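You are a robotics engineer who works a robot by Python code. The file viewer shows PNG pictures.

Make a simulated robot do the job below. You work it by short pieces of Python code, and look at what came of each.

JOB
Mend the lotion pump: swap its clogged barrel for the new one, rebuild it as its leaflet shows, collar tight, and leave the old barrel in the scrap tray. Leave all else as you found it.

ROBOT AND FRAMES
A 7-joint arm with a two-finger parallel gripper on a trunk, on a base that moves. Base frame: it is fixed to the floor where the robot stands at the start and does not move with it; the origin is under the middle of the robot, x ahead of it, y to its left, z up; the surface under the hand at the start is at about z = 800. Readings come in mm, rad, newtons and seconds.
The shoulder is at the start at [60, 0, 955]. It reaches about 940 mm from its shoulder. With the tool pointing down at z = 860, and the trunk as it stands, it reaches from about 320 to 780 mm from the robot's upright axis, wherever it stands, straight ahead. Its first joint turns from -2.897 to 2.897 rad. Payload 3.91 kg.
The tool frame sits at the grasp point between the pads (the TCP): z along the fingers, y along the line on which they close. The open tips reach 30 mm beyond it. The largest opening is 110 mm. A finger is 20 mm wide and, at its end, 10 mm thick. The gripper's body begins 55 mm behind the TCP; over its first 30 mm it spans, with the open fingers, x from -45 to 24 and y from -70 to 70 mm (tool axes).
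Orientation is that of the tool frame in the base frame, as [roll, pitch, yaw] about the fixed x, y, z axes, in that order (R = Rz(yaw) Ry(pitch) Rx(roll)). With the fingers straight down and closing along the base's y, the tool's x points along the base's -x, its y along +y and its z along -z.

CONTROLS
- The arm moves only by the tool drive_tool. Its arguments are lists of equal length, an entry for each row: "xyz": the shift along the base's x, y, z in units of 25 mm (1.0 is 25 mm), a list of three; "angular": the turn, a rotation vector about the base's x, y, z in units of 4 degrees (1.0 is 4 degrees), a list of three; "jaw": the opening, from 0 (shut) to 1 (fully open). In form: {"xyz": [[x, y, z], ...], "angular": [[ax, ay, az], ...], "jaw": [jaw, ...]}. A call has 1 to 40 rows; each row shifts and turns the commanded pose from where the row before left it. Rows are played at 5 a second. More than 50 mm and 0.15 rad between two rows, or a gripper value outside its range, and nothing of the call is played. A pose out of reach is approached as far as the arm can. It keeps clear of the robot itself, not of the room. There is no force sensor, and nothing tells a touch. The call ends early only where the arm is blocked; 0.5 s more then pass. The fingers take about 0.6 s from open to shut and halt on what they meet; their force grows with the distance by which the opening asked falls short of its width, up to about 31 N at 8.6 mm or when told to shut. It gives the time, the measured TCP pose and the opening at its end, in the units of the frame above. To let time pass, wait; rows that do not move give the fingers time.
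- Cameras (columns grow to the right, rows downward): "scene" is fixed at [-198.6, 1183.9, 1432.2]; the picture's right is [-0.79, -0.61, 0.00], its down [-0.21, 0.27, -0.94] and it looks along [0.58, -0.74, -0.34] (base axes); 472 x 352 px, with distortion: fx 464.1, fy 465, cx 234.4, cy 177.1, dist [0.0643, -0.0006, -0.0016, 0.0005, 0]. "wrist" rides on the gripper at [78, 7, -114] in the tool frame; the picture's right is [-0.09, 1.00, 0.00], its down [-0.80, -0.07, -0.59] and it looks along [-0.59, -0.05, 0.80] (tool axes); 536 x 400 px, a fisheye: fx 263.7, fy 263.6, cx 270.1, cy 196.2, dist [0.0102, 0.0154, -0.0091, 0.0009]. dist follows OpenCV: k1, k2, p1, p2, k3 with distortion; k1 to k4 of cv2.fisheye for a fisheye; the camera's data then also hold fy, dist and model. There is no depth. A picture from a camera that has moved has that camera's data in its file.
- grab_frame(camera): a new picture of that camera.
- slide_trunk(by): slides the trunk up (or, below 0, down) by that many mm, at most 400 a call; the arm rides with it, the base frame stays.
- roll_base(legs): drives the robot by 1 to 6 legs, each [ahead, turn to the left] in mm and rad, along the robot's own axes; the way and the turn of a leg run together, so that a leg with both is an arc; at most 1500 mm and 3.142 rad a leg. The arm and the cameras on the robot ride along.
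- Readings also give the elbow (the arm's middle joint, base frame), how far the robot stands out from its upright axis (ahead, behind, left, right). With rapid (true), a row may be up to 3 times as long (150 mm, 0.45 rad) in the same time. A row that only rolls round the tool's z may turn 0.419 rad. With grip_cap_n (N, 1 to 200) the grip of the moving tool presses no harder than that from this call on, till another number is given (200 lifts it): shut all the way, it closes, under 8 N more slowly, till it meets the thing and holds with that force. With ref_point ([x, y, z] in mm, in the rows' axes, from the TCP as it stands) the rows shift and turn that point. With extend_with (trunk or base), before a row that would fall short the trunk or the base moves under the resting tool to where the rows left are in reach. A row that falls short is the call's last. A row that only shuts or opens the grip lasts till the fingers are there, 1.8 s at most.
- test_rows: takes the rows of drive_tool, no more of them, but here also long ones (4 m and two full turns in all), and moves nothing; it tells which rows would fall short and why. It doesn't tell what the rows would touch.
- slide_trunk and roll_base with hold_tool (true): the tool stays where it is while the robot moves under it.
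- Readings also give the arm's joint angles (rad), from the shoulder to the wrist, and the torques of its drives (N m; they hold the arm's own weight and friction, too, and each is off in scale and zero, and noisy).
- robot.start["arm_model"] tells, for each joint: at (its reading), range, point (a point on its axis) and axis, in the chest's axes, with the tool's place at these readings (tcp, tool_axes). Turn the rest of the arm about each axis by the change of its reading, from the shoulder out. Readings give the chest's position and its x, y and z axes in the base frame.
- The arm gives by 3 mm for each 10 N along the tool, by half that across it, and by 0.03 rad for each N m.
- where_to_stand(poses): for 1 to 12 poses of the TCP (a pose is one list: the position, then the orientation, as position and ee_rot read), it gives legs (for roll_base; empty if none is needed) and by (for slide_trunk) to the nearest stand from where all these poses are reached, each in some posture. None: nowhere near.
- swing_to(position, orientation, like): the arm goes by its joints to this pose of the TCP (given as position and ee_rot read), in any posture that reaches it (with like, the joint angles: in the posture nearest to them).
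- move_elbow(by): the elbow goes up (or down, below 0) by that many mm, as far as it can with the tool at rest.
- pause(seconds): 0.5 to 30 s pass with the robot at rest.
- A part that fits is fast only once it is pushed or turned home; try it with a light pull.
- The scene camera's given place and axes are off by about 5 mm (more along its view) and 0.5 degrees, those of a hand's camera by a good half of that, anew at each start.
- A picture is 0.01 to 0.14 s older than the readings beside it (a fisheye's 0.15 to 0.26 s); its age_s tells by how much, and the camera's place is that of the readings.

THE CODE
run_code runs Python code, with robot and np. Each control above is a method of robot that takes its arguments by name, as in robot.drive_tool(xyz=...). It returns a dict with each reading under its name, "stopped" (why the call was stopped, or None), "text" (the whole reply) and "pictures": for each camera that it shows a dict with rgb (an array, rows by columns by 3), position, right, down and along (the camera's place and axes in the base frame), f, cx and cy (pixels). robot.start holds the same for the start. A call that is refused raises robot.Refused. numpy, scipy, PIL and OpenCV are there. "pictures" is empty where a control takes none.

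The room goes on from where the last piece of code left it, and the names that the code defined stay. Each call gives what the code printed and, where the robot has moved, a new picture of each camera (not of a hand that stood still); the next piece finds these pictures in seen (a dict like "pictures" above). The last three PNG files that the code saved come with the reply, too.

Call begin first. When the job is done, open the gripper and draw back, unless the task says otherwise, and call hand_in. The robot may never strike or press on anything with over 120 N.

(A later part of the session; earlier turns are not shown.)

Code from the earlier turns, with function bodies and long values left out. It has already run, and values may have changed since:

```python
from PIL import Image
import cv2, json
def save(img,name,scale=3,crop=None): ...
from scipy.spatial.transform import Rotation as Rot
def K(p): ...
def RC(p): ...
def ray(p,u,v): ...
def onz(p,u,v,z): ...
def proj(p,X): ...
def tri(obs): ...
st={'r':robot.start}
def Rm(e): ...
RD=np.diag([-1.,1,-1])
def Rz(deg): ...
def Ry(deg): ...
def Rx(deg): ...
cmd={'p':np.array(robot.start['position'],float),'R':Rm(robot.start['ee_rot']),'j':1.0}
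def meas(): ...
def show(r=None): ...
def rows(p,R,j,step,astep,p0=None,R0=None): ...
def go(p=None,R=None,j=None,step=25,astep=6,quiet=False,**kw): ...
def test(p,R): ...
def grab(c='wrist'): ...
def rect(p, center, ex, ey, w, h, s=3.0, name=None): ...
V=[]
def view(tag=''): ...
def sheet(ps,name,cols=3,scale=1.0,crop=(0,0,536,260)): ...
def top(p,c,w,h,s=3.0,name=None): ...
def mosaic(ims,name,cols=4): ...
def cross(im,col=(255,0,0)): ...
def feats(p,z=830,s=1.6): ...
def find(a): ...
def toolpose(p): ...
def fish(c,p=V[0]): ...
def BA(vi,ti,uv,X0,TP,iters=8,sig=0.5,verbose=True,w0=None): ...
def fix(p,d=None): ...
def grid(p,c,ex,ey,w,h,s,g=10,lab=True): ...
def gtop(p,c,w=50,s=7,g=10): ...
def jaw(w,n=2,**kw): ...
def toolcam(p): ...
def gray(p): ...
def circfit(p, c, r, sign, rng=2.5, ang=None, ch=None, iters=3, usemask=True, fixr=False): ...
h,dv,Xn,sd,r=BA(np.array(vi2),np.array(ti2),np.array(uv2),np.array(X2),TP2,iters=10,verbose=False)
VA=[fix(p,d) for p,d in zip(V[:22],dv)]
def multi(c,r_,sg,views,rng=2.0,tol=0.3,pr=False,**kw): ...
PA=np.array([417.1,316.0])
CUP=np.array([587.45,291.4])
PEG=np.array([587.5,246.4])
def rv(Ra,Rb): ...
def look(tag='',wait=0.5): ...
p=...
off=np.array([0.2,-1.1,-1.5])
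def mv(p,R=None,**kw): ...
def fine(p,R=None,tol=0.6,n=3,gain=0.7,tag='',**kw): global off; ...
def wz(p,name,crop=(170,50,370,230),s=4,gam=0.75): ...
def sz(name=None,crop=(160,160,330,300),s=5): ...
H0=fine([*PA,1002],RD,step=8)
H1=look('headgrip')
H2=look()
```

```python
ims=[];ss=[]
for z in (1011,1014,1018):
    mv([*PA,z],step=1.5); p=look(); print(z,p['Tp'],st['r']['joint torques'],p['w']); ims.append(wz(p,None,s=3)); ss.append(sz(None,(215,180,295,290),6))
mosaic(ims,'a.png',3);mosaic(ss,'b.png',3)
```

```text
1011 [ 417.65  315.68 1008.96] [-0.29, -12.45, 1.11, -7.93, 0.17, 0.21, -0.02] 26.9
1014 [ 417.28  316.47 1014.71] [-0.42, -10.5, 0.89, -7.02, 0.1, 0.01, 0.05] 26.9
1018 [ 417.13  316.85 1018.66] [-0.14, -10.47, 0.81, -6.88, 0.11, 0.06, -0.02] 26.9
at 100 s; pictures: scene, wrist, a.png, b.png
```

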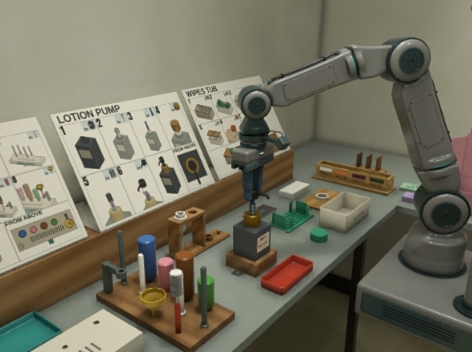

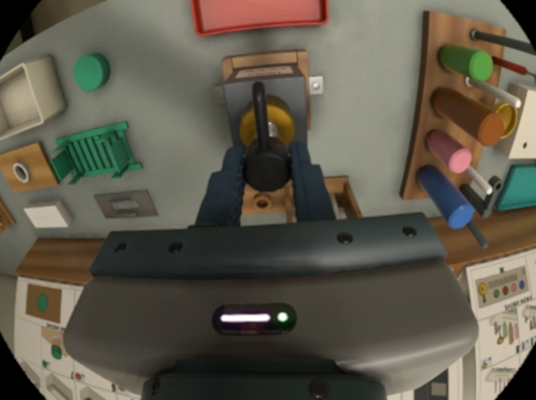

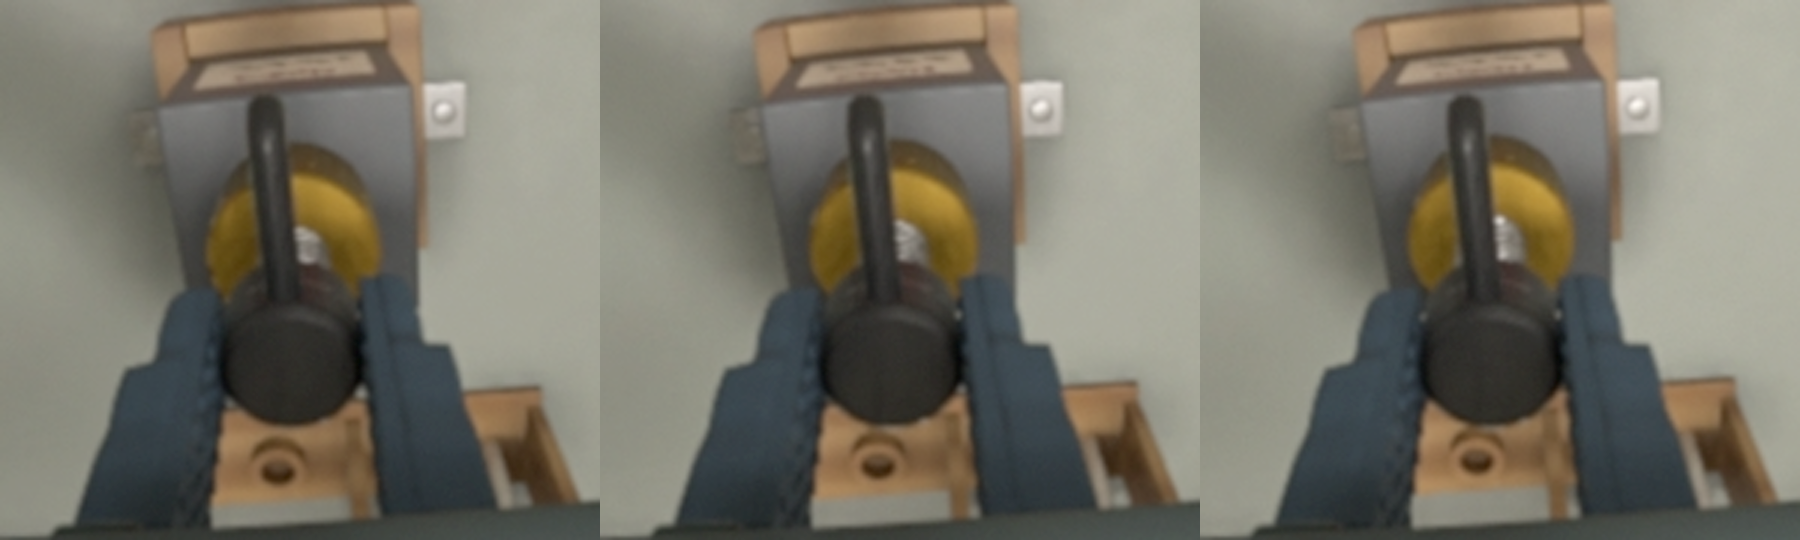

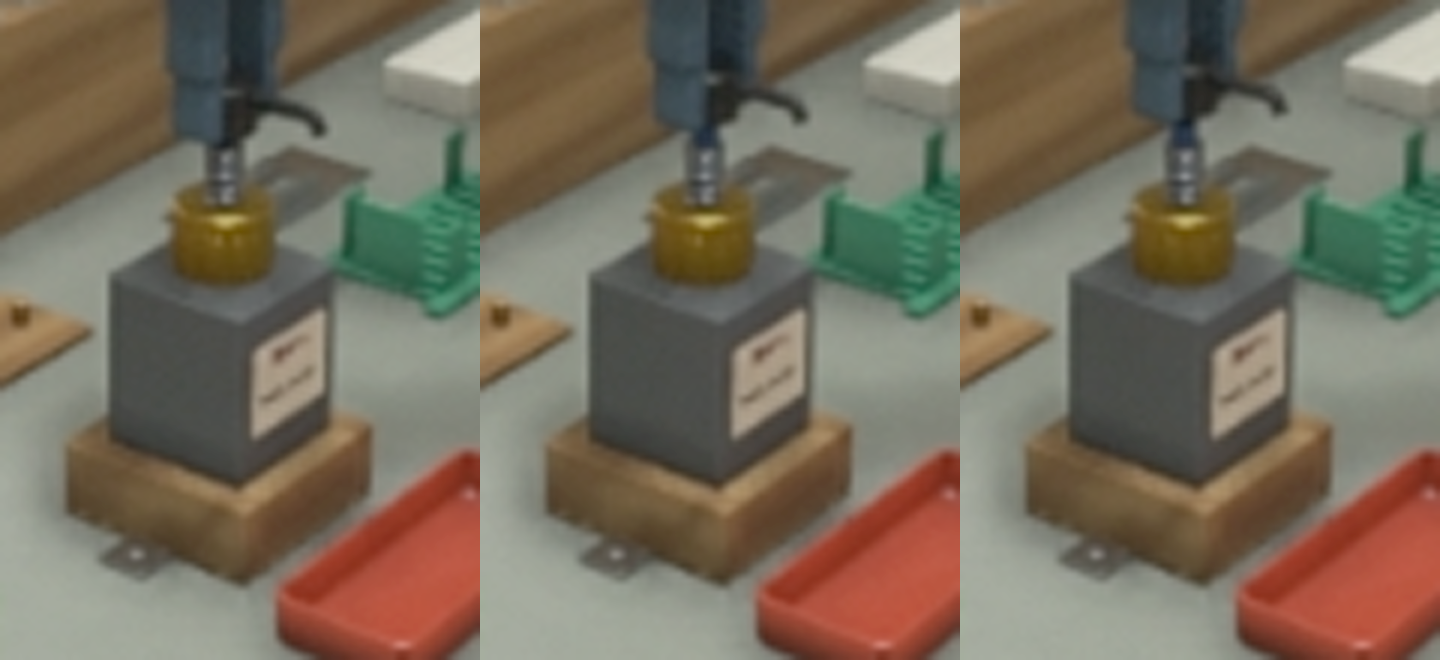

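```python
AM=robot.start['arm_model']
def fk(q):
    R=np.eye(3);t=np.zeros(3);ax=[];pt=[]
    for a0,P_,A_,qi in zip(AM['at'],AM['point'],AM['axis'],q):
        P_=np.array(P_);A_=np.array(A_); ax.append(R@A_);pt.append(R@P_+t)
        Ri=Rot.from_rotvec(A_*(qi-a0)).as_matrix(); t=t+R@(P_-Ri@P_); R=R@Ri
    return R@np.array(AM['tcp'])+t,np.array(ax),np.array(pt)
def tau(n=3):
    o=[]
    for i in range(n):
        r=robot.pause(seconds=0.5); st['r']=r; o.append(r['joint torques'])
    return np.mean(o,0)
def force(t,t0):
    # force on the tool from outside (N, base axes), taken to act 30 mm beyond the TCP
    X_,ax,pt=fk(st['r']['joint angles']); X_=X_+30*cmd['R'][:,2]
    J=np.cross(ax,X_-pt)/1000; w=1/np.array([.3,.3,.25,.2,.08,.08,1])
    return np.linalg.lstsq(J*w[:,None],-(np.array(t)-t0)*w,rcond=None)[0]
def probe(xy,zs,R=None,fmax=5,t0=None,n=2,step=1.5,pics=None):
    for z in zs:
        mv([xy[0],xy[1],z],R,step=step); t=tau(n)
        if t0 is None: t0=t
        f=force(t,t0); v=look(wait=0)
        if pics is not None: pics.append(v)
        print(f'z {z}: at',v['Tp'],'F',f.round(1),'w',v['w'])
        if f[2]>fmax: break
    return v
mv([*PA,1045],step=4)
H3=look('headup')
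HP=np.array([420,175.])
mv([*HP,1045],step=20); mv([*HP,850],step=20)
v=fine([*HP,842]); 
v=probe(HP,[838,835,833,832,831,830],fmax=2)
mosaic([wz(p,None,s=3) for p in (H3,v)],'a.png',2)
```

```text
fine err [0.23 0.01 1.56] rot [-0.05  0.03 -0.09]
  fine err [ 1.49 -0.74 -0.23] rot [-0.08  0.02 -0.08]
  fine err [ 0.18  0.09 -0.64] rot [-0.07  0.03 -0.04]
z 838: at [420.24 175.95 837.9 ] F [0. 0. 0.] w 26.9
z 835: at [419.87 176.59 834.7 ] F [ 0.2 -0.1 -0.1] w 26.9
z 833: at [421.2  175.95 832.89] F [ 0.2 -0.2 -0.1] w 26.9
z 832: at [420.78 176.2  831.01] F [ 0.2 -0.2 -0.3] w 26.9
z 831: at [419.17 175.68 830.21] F [ 0.2 -0.   0.1] w 26.9
z 830: at [419.27 175.68 830.21] F [ 0.  -0.4  2.2] w 26.9
at 119 s; pictures: scene, wrist, a.png
```

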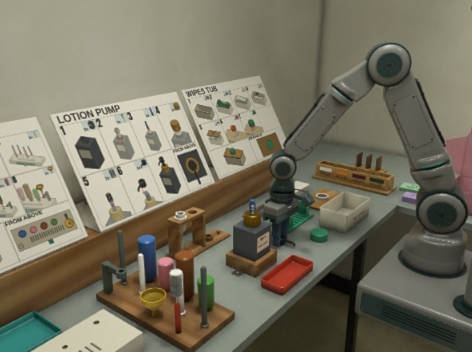

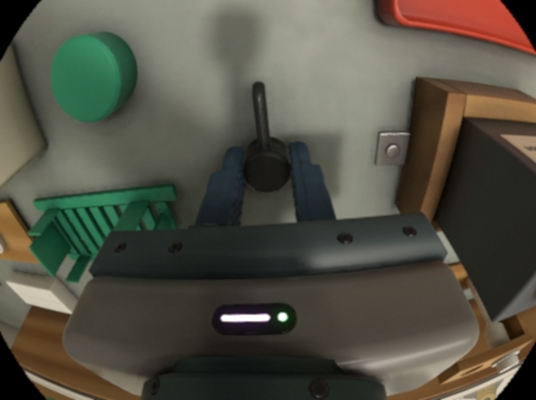

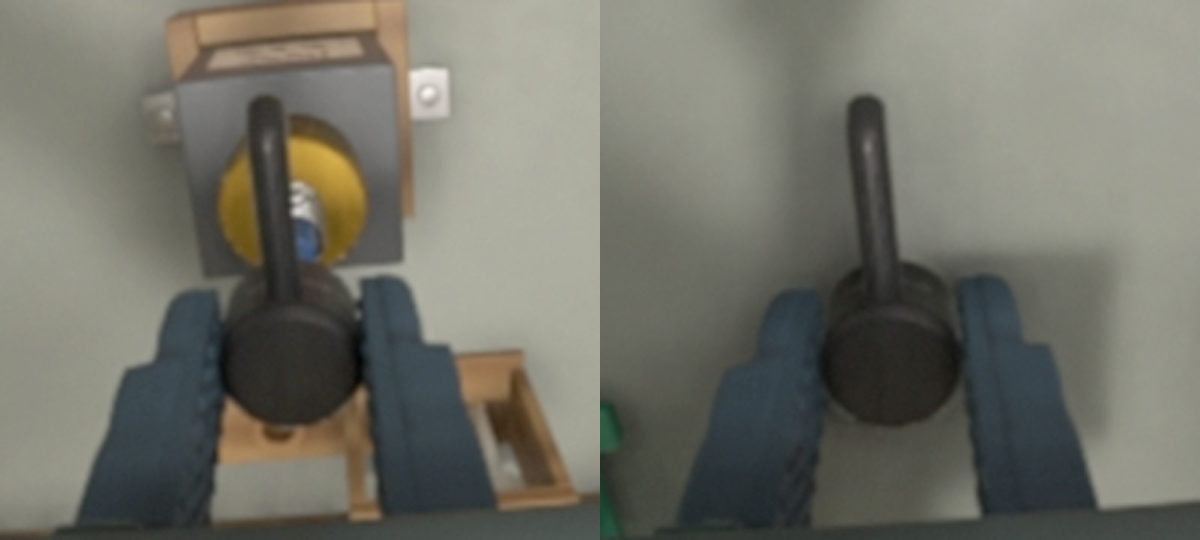

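```python
mv([*HP,830.7],step=1)
jaw(28,2); jaw(40,3); HB0=look('headrel')
mv([*HP,880],step=8); HB1=look('headrel2')
mv([418,200,1080],step=25); go(None,Rz(90)@Ry(-20)@RD,j=1.0,quiet=True)
mv([418,235,1020],Rz(90)@Ry(-40)@RD); mv([418,235,995],Rz(90)@Ry(-60)@RD)
S1=look('side_spring')
mosaic([wz(p,None,s=3) for p in (HB0,HB1)],'a.png',2)
Image.fromarray(grid(S1,[417,316,950],[1,0,0],[0,0,-1],70,100,10,5)).save('b.png')
```

```text
jaw 28 -> 28.4 None
jaw 40 -> 39.1 None
at 133 s; pictures: scene, wrist, a.png, b.png
```

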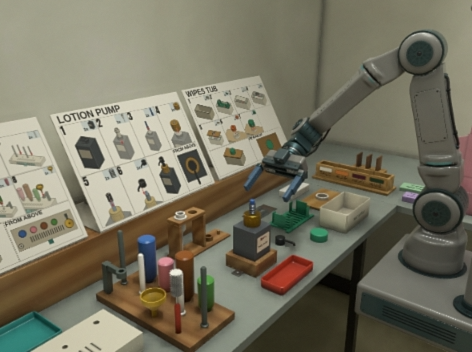

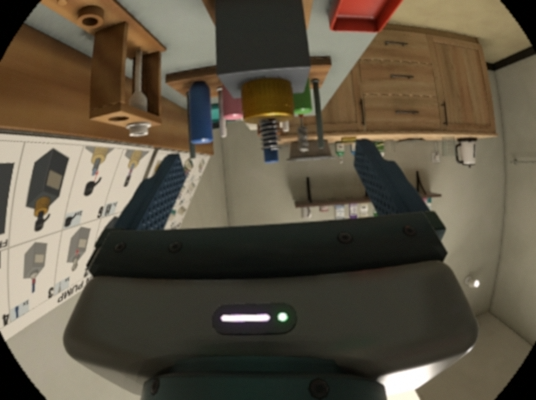

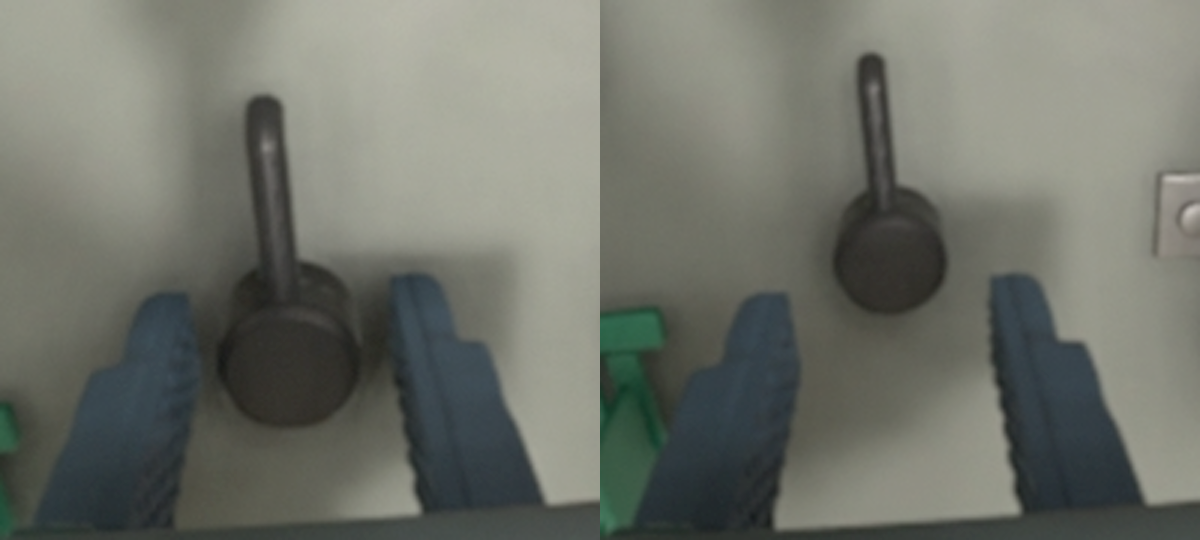

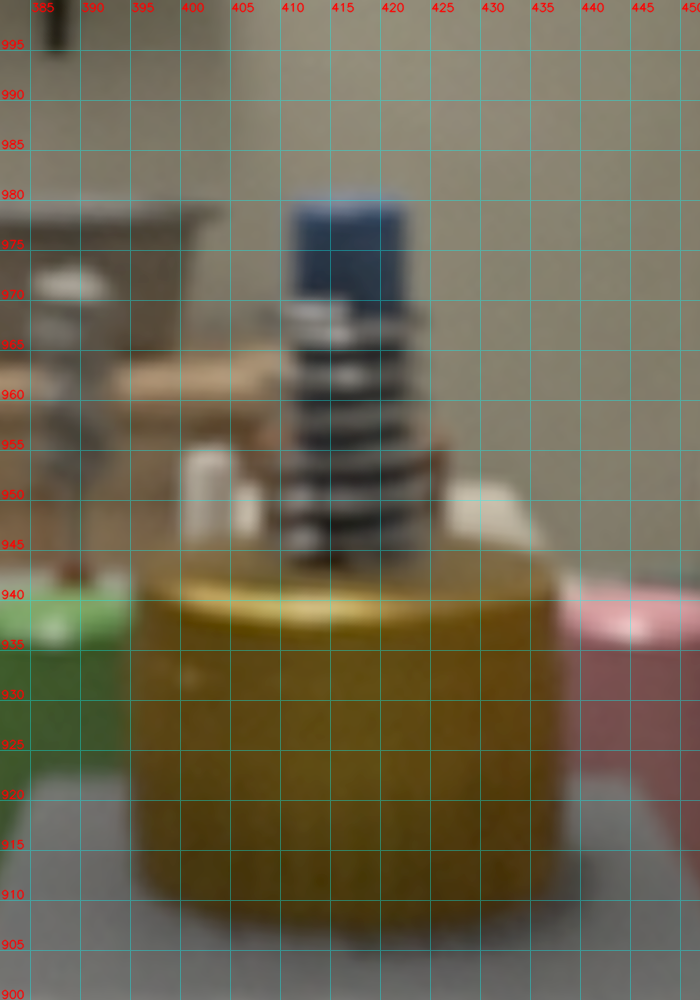

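```python
mv([418,235,1020],Rz(90)@Ry(-40)@RD); mv([418,240,1080],Rz(90)@Ry(-10)@RD)
mv([*PA,1060],RD,j=36/110)
off=np.array([0.2,-1.0,-1.3])
T0=fine([*PA,1025],RD,tag='top_spring')
T1=fine([*PA,981],RD,step=8,tag='spr0')
t0=tau(2)
jaw(22,3); jaw(0,7,grip_cap_n=10); T2=look('sprgrip'); print(force(tau(2),t0))
mosaic([wz(p,None,(210,90,330,210),5) for p in (T0,T1,T2)],'a.png',3); sz('b.png',(215,170,295,280),6);
```

```text
fine err [0.23 0.4  1.17] rot [-0.11 -0.17 -0.16]
  fine err [ 1.65 -0.21  0.42] rot [-0.1  -0.21 -0.17]
  fine err [-1.54  0.12 -0.09] rot [-0.09 -0.16 -0.13]
  last err [ 0.27 -1.08 -0.2 ]
  fine err [ 0.27 -0.74 -0.44] rot [-0.13 -0.19 -0.16]
  fine err [-0.2  -0.05 -0.98] rot [-0.06 -0.21 -0.19]
jaw 22 -> 22.4 None
jaw 0 -> 17.8 None
[-0.01 -0.04 -0.16]
at 152 s; pictures: scene, wrist, a.png, b.png
```

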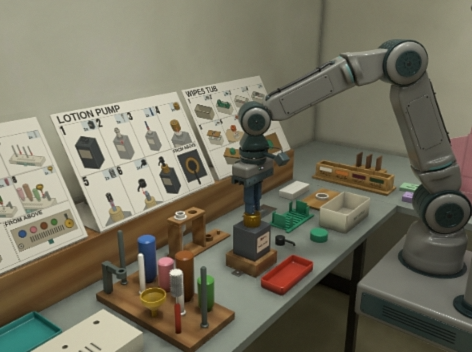

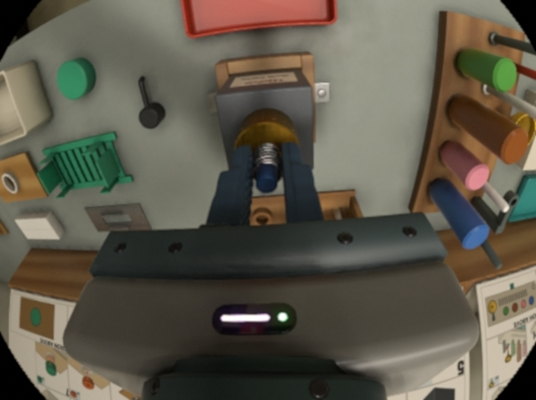

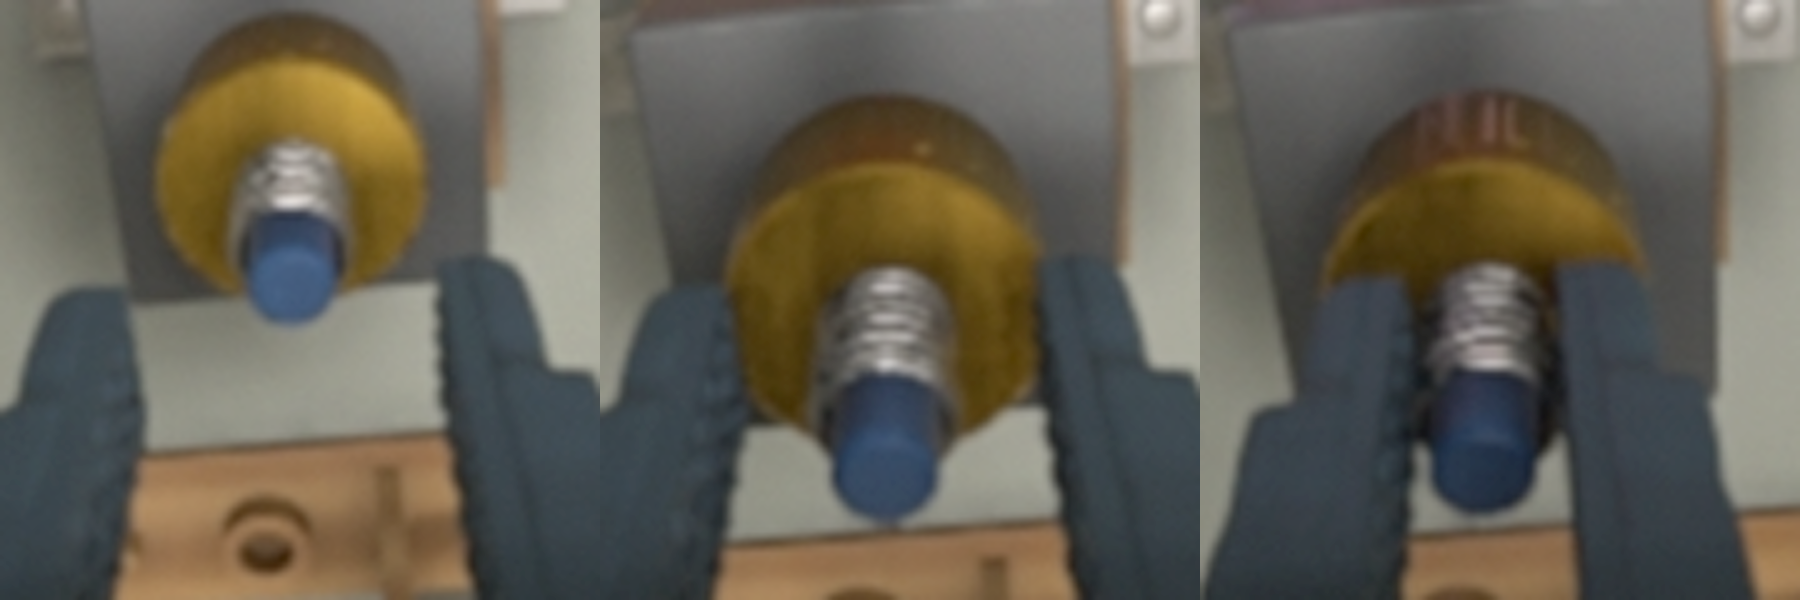

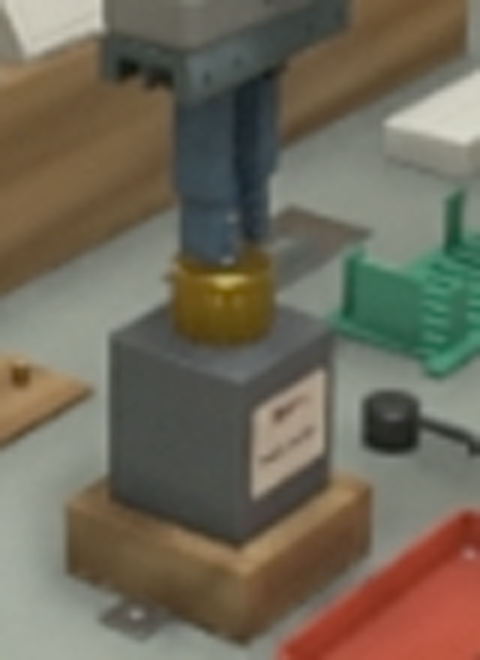

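```python
SR=[]
for z in (990,1005,1016,1021,1030):
    mv([*PA,z],step=3); t=tau(1); p=look('sprup',wait=0); SR.append(p); print(z,p['Tp'],force(t,t0),p['w'])
mosaic([wz(p,None,(220,100,320,200),4) for p in SR],'a.png',5)
mv([*PA,1045],step=10); mv([520,246,1030],step=20); mv([PEG[0],PEG[1],950],step=20); mv([*PEG,880],step=12)
G0=fine([*PEG,862],step=6,tag='spr_peg')
wz(G0,'b.png',(200,80,340,220),6);
```

```text
990 [416.66 315.9  989.54] [-0.07 -0.16 -0.23] 17.8
1005 [ 416.69  317.81 1003.74] [-0.06 -0.19  0.11] 17.8
1016 [ 417.21  316.16 1015.53] [-0.14 -0.18  0.27] 17.8
1021 [ 416.87  316.36 1021.08] [-0.17 -0.19 -0.03] 17.8
1030 [ 416.2   316.14 1029.99] [-0.27 -0.25  0.09] 17.8
  fine err [0.15 1.97 0.02] rot [-0.18 -0.17 -0.25]
  fine err [ 0.26 -0.05  0.68] rot [-0.14 -0.18 -0.28]
at 168 s; pictures: scene, wrist, a.png, b.png
```

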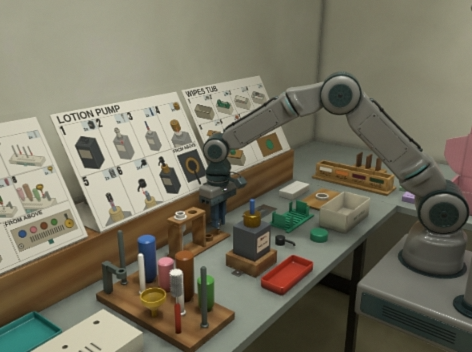

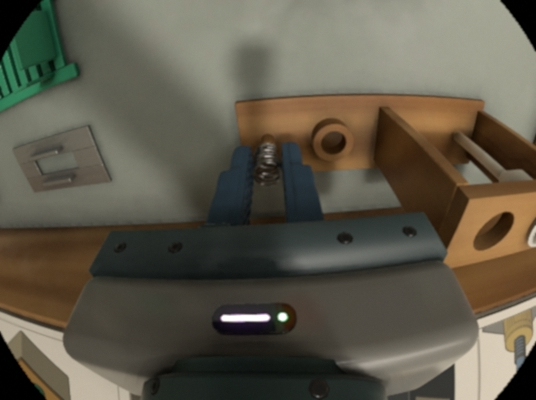

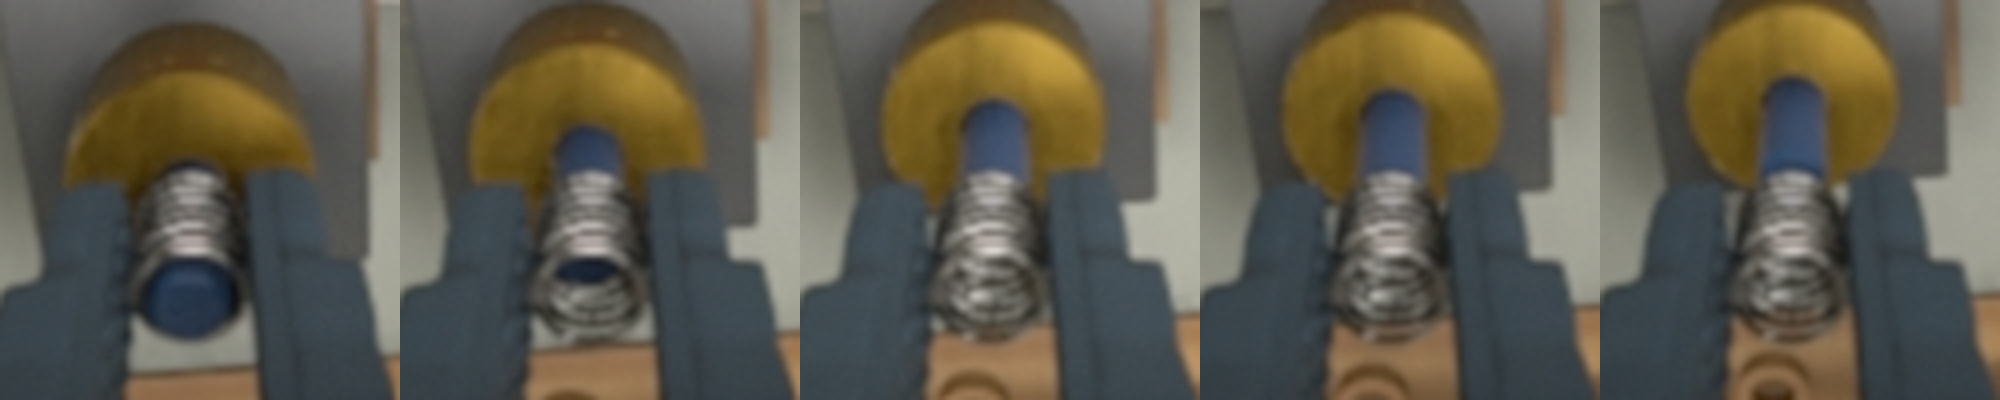

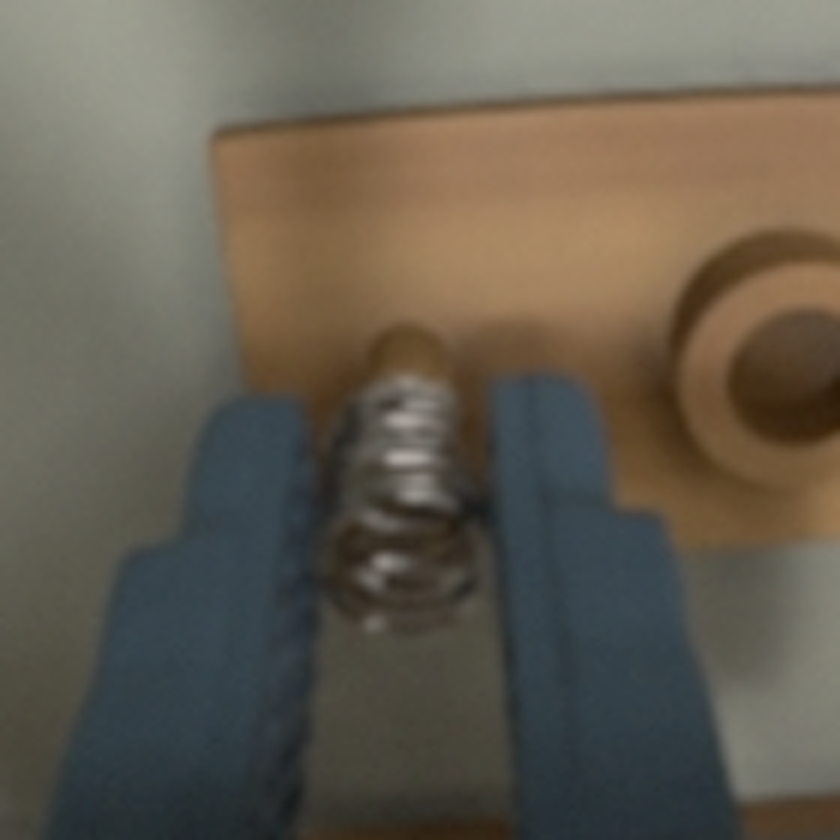

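```python
print(circfit(G0,[*CUP,817],8.4,1,usemask=False))
pp=[]
v=probe(PEG,[858,855,853,851,848,845,843.5,842.5,841.5,840.5,839.5],fmax=1.2,pics=pp)
mosaic([wz(p,None,(220,100,320,200),4) for p in pp[::2]+[v]],'a.png',4)
```

```text
(array([588.27, 291.72, 817.  ]), np.float64(8.730959382580247), 0.017422938058694333)
z 858: at [587.23 245.87 857.66] F [0. 0. 0.] w 17.8
z 855: at [588.03 245.91 855.38] F [ 0.   0.1 -0.1] w 17.8
z 853: at [587.78 245.54 853.17] F [-0.  -0.  -0.3] w 17.8
z 851: at [586.81 245.83 851.52] F [-0.  0.  0.] w 17.8
z 848: at [586.64 244.87 849.66] F [ 0.   0.1 -0.1] w 17.8
z 845: at [587.35 244.81 846.16] F [ 0.  -0.  -0.1] w 17.8
z 843.5: at [587.33 245.21 845.72] F [-0.  -0.1 -0.1] w 17.8
z 842.5: at [587.41 244.47 844.17] F [ 0.2  0.  -0. ] w 17.8
z 841.5: at [586.54 245.51 841.73] F [-0.1  0.   0.2] w 17.8
z 840.5: at [586.8  245.15 841.57] F [0.2 0.  1. ] w 17.8
z 839.5: at [586.8  245.16 841.57] F [-0.1 -0.2  2.1] w 17.8
at 186 s; pictures: scene, wrist, a.png
```

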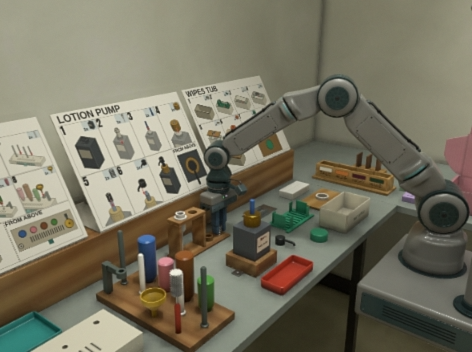

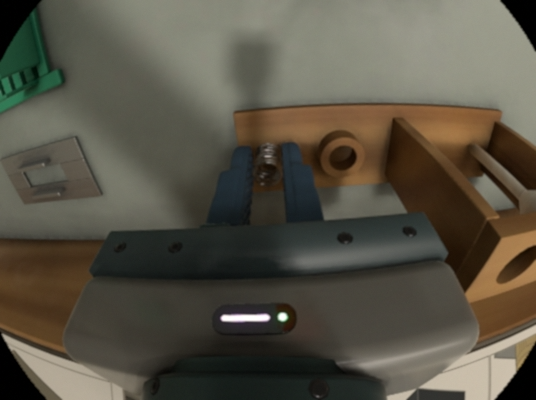

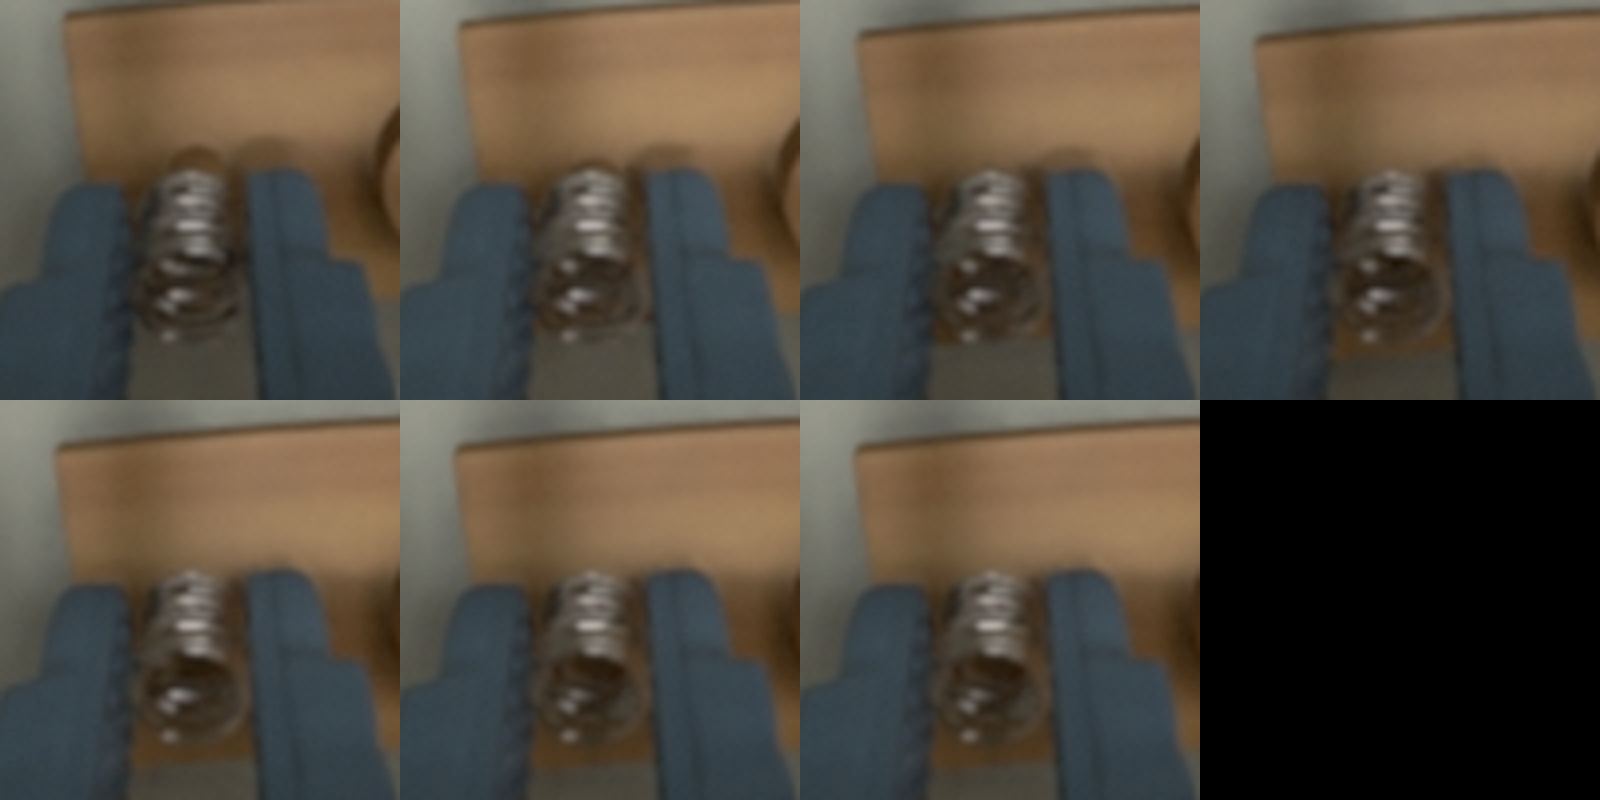

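```python
mv([*PEG,841.2],step=1); SPcmd=cmd['p'].copy(); SP0=look('spr_on_peg')
jaw(20,3); jaw(28,3); SP1=look('spr_rel')
mv([*PEG,880],step=6); SP2=look('spr_rel2')
mv([*PEG,960],step=20); mv([520,246,1040],step=20)
off=np.array([0.2,-1.0,-1.0])
mv([*PA,1040],Rz(-90)@RD,j=62/110,astep=8,grip_cap_n=200)
C0=fine([*PA,1020],tag='col_top')
C1=fine([*PA,949],step=10,tag='col0'); show()
mosaic([wz(p,None,(200,80,340,220),4) for p in (SP1,SP2,C0,C1)],'a.png',2)
```

```text
jaw 20 -> 20.5 None
jaw 28 -> 28.6 None
  fine err [1.   0.94 0.03] rot [-0.12 -0.08  0.23]
  fine err [ 0.51 -0.97  0.44] rot [-0.13 -0.08  0.16]
  fine err [0.48 0.83 0.24] rot [-0.12 -0.08  0.19]
  last err [-0.93 -0.14 -0.07]
  fine err [-1.18 -1.02 -0.61] rot [-0.12 -0.08  0.18]
  fine err [ 0.4  -0.18 -0.  ] rot [-0.13 -0.05  0.2 ]
t 204.6 pos [417.0, 316.2, 948.8] rot [3.14, 0.002, 1.575] w 62.5 stop None
  q [-0.778, 0.326, -0.066, 1.789, 0.021, 1.028, 2.272] tau [-0.01, -11.4, 0.12, -6.32, 0.1, 0.02, 0.0]
at 205 s; pictures: scene, wrist, a.png
```

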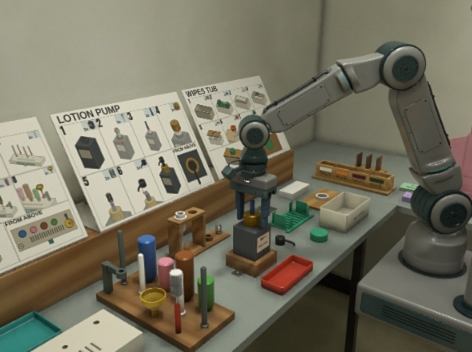

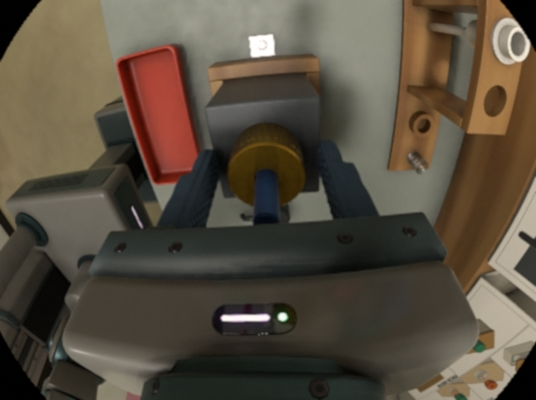

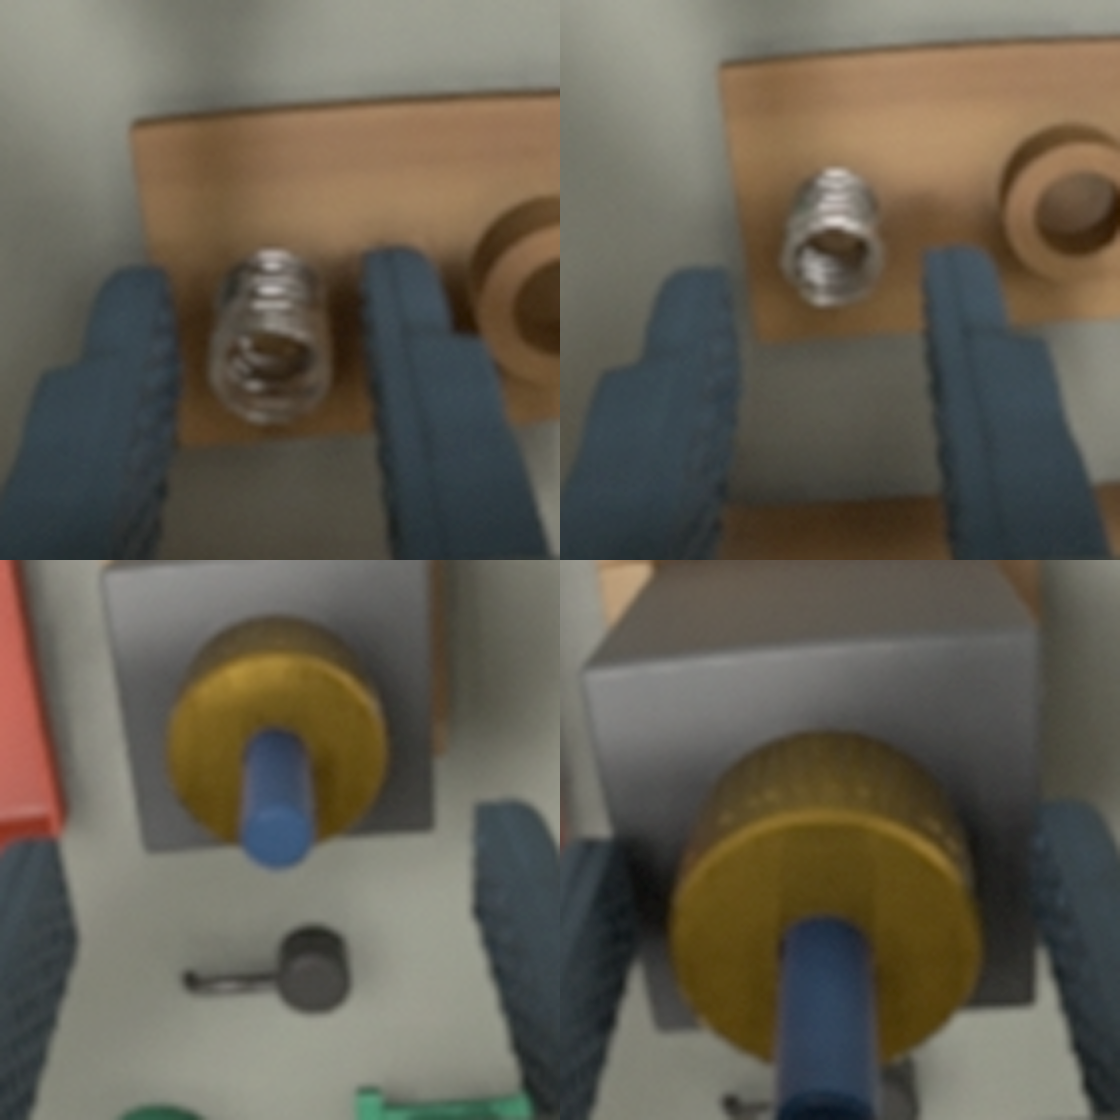

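```python
t0=tau(3)
jaw(46,3); jaw(0,5); C2=look('colgrip'); t=tau(2); print(force(t,t0),t)
def yawof(R): 
    M=R@RD.T; return np.degrees(np.arctan2(M[1,0],M[0,0]))
def turn(y0,y1,p,astep=4,**kw):
    # turn about the vertical from yaw y0 to y1 while going to p
    n=int(max(1,np.ceil(abs(y1-y0)/astep))); d=(np.array(p,float)-off-cmd['p'])/n
    for i in range(0,n,40):
        m=min(40,n-i)
        r=robot.drive_tool(xyz=[list(d/25)]*m,angular=[[0,0,(y1-y0)/n/4]]*m,jaw=[cmd['j']]*m,**kw); st['r']=r
        if r['stopped']:
            print('STOPPED',r['text']); cmd['p'],cmd['R']=meas(); return r
    cmd['p']=np.array(p,float)-off; cmd['R']=Rz(y1)@RD; return r
y=-90;pp=[C2]
for y1 in (-88,-86,-84,-82,-80,-76,-70,-60):
    turn(y,y1,[*PA,949],astep=2); y=y1; t=tau(2); v=look(wait=0); pp.append(v)
    print(y,round(yawof(v['TR']),2),v['Tp'],'F',force(t,t0).round(1),'t7',round(t[6],2),v['w'])
mosaic([wz(p,None,(190,60,350,220),3) for p in pp],'a.png',3)
```

```text
jaw 46 -> 46.3 None
jaw 0 -> 42.2 None
[-0.16 -0.48  0.55] [ -0.23 -11.18   0.17  -6.47   0.15  -0.08   0.01]
-88 -88.68 [417.47 315.99 948.68] F [-0.1 -0.   0.4] t7 -0.2 42.2
-86 -86.52 [417.25 315.64 948.13] F [-1.6  1.   0.1] t7 -0.19 42.2
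-84 -84.43 [417.49 315.9  948.52] F [1.1 1.5 0.2] t7 -0.25 42.2
-82 -82.47 [417.4  316.04 948.92] F [1.3 1.3 0.5] t7 -0.25 42.2
-80 -80.27 [416.97 316.29 948.83] F [1.2 1.5 0.7] t7 -0.22 42.2
-76 -76.5 [416.97 316.2  948.85] F [-0.1 -0.2  0.2] t7 -0.16 42.2
-70 -70.4 [417.05 316.17 948.72] F [ 1.3 -2.   0.2] t7 -0.15 42.2
-60 -60.08 [417.38 316.32 948.31] F [ 0.2 -0.2  0.4] t7 -0.01 42.2
at 223 s; pictures: scene, wrist, a.png
```

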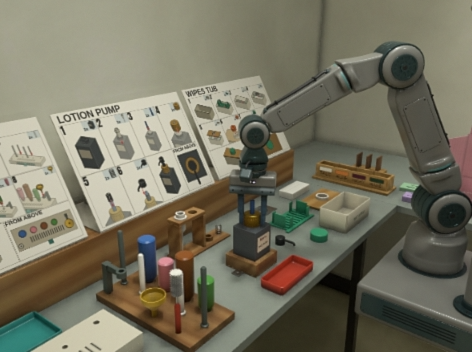

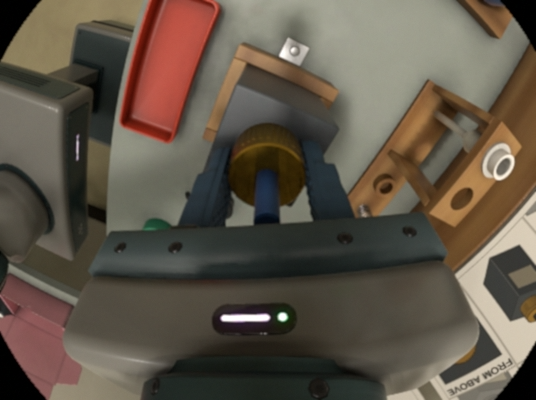

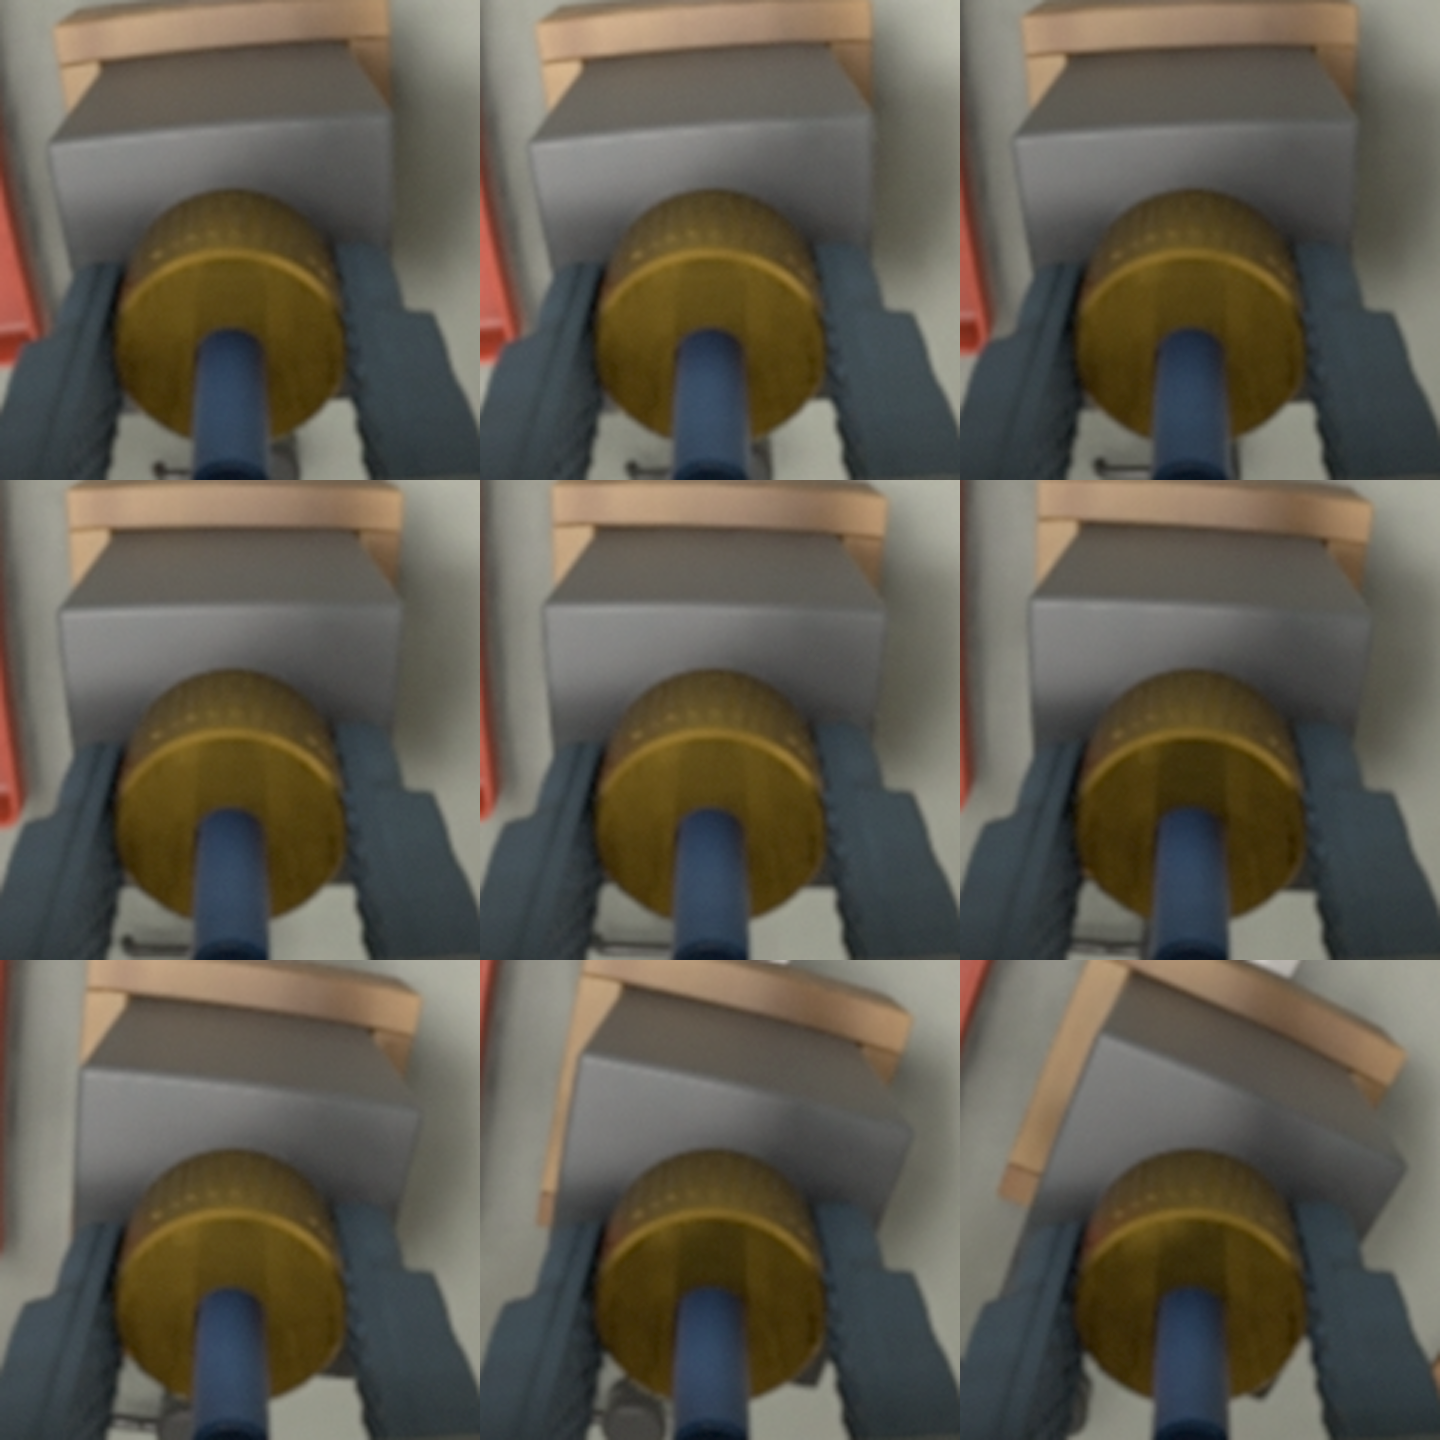

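```python
z=949.3;pp=[]
for y1 in range(-30,181,30):
    z+=0.25
    turn(y,y1,[*PA,z],astep=5); y=y1; t=tau(2); v=look('unscrew',wait=0); pp.append(v); f=force(t,t0)
    print(y,round(z,1),v['Tp'],'F',f.round(1),'t7',round(t[6],2),v['w'],st['r']['joint angles'])
    if f[2]>0.8: z+=min(1.0,0.3*f[2])
    if abs(f).max()>10: break
mosaic([wz(p,None,(190,60,350,220),2.5) for p in pp],'a.png',4)
```

```text
-30 949.5 [417.52 316.17 948.78] F [1.9 0.7 0.5] t7 -0.06 42.2 [-0.632, 0.326, 0.113, 1.791, -0.044, 1.025, 1.286]
0 949.8 [417.56 315.06 949.22] F [ 0.4 -0.4  0.6] t7 -0.0 42.2 [-0.559, 0.332, 0.202, 1.787, -0.077, 1.028, 0.794]
30 950.0 [417.14 315.49 950.1 ] F [1.4 1.5 1. ] t7 -0.02 42.2 [-0.483, 0.337, 0.295, 1.789, -0.112, 1.03, 0.295]
60 950.6 [416.38 316.33 950.15] F [ 1.1  1.6 -0.6] t7 -0.05 42.2 [-0.408, 0.344, 0.389, 1.789, -0.147, 1.035, -0.194]
90 950.8 [417.19 316.1  950.81] F [1.5 1.4 0.9] t7 -0.05 42.2 [-0.332, 0.356, 0.489, 1.787, -0.187, 1.04, -0.681]
120 951.4 [416.57 316.01 950.08] F [ 1.5  1.4 -0.9] t7 -0.05 42.2 [-0.251, 0.372, 0.592, 1.789, -0.232, 1.049, -1.168]
150 951.6 [416.95 315.49 949.39] F [-0.8  0.7  0.8] t7 -0.02 42.2 [-0.175, 0.396, 0.698, 1.785, -0.286, 1.063, -1.646]
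180 952.1 [416.84 316.18 950.36] F [ 1.1 -1.5  0.7] t7 0.02 42.2 [-0.094, 0.426, 0.812, 1.785, -0.349, 1.079, -2.114]
at 243 s; pictures: scene, wrist, a.png
```

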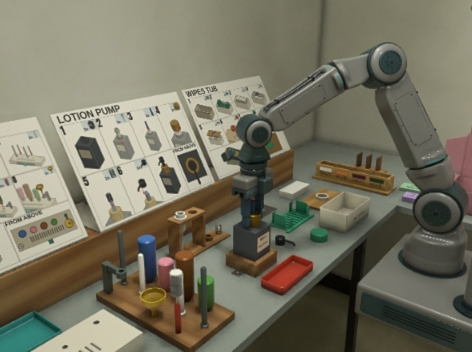

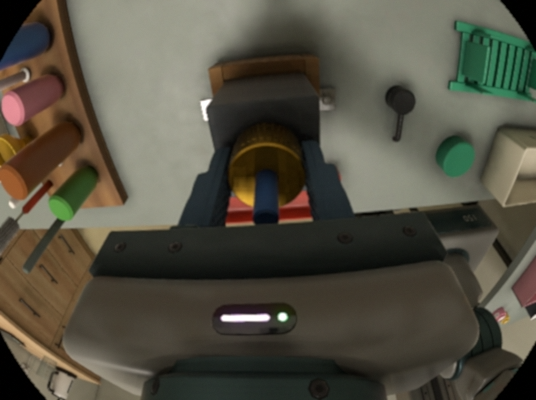

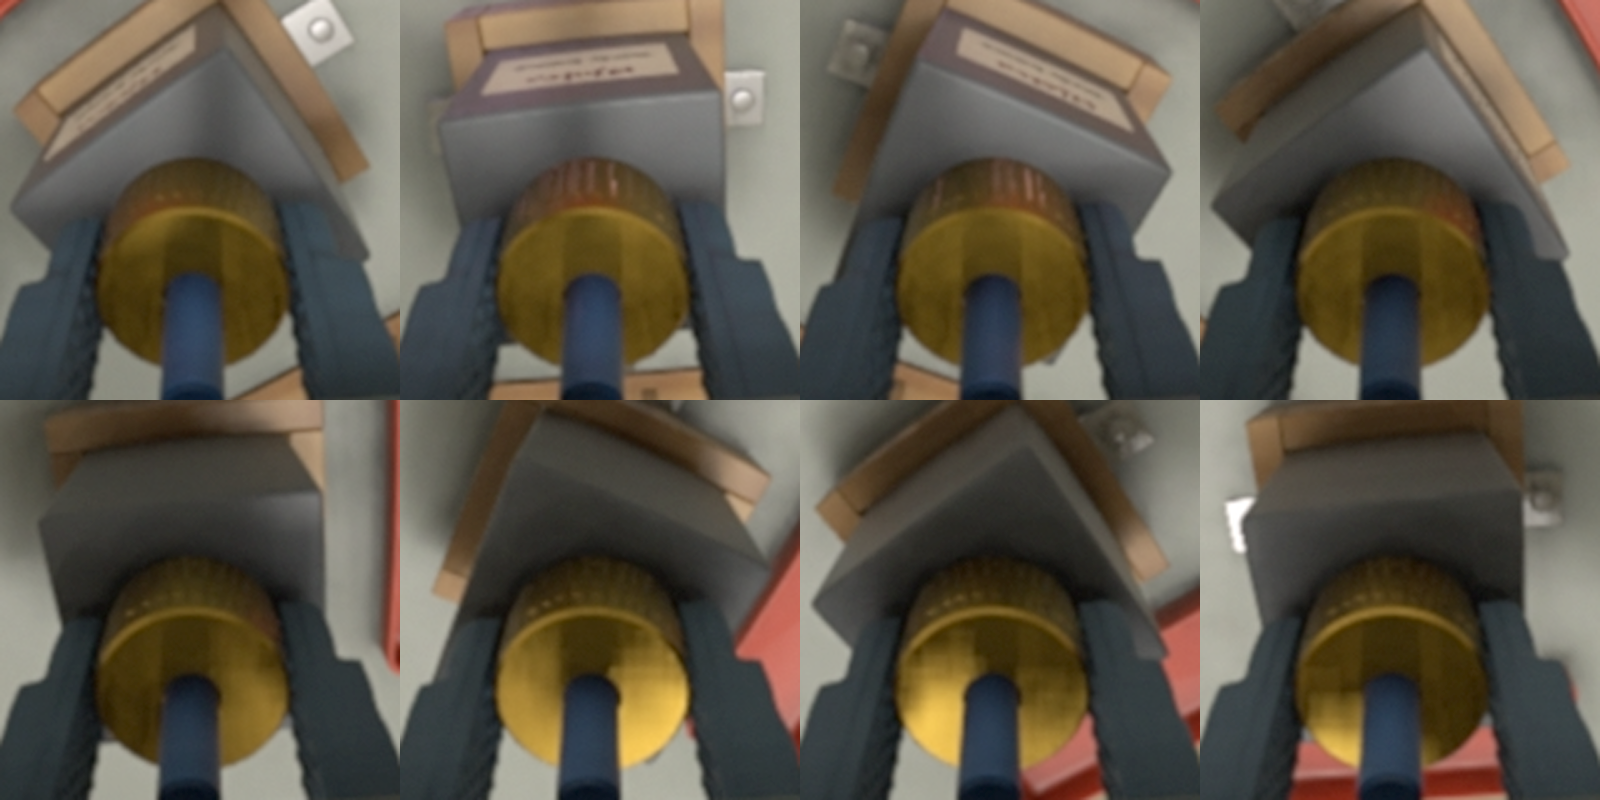

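```python
t1=tau(2);pp=[]
for dz in (1,2,3.5):
    mv([*PA,z+dz],step=1); t=tau(2); v=look(wait=0); pp.append(v); f=force(t,t1); print(dz,v['Tp'],f)
    if f[2]<-3: break
mosaic([wz(p,None,(190,60,350,220),3) for p in pp],'a.png',3)
```

```text
1 [416.98 316.17 950.4 ] [-1.62  1.81 -2.72]
2 [417.69 316.7  951.32] [-1.2   0.59 -7.57]
at 247 s; pictures: scene, wrist, a.png
```

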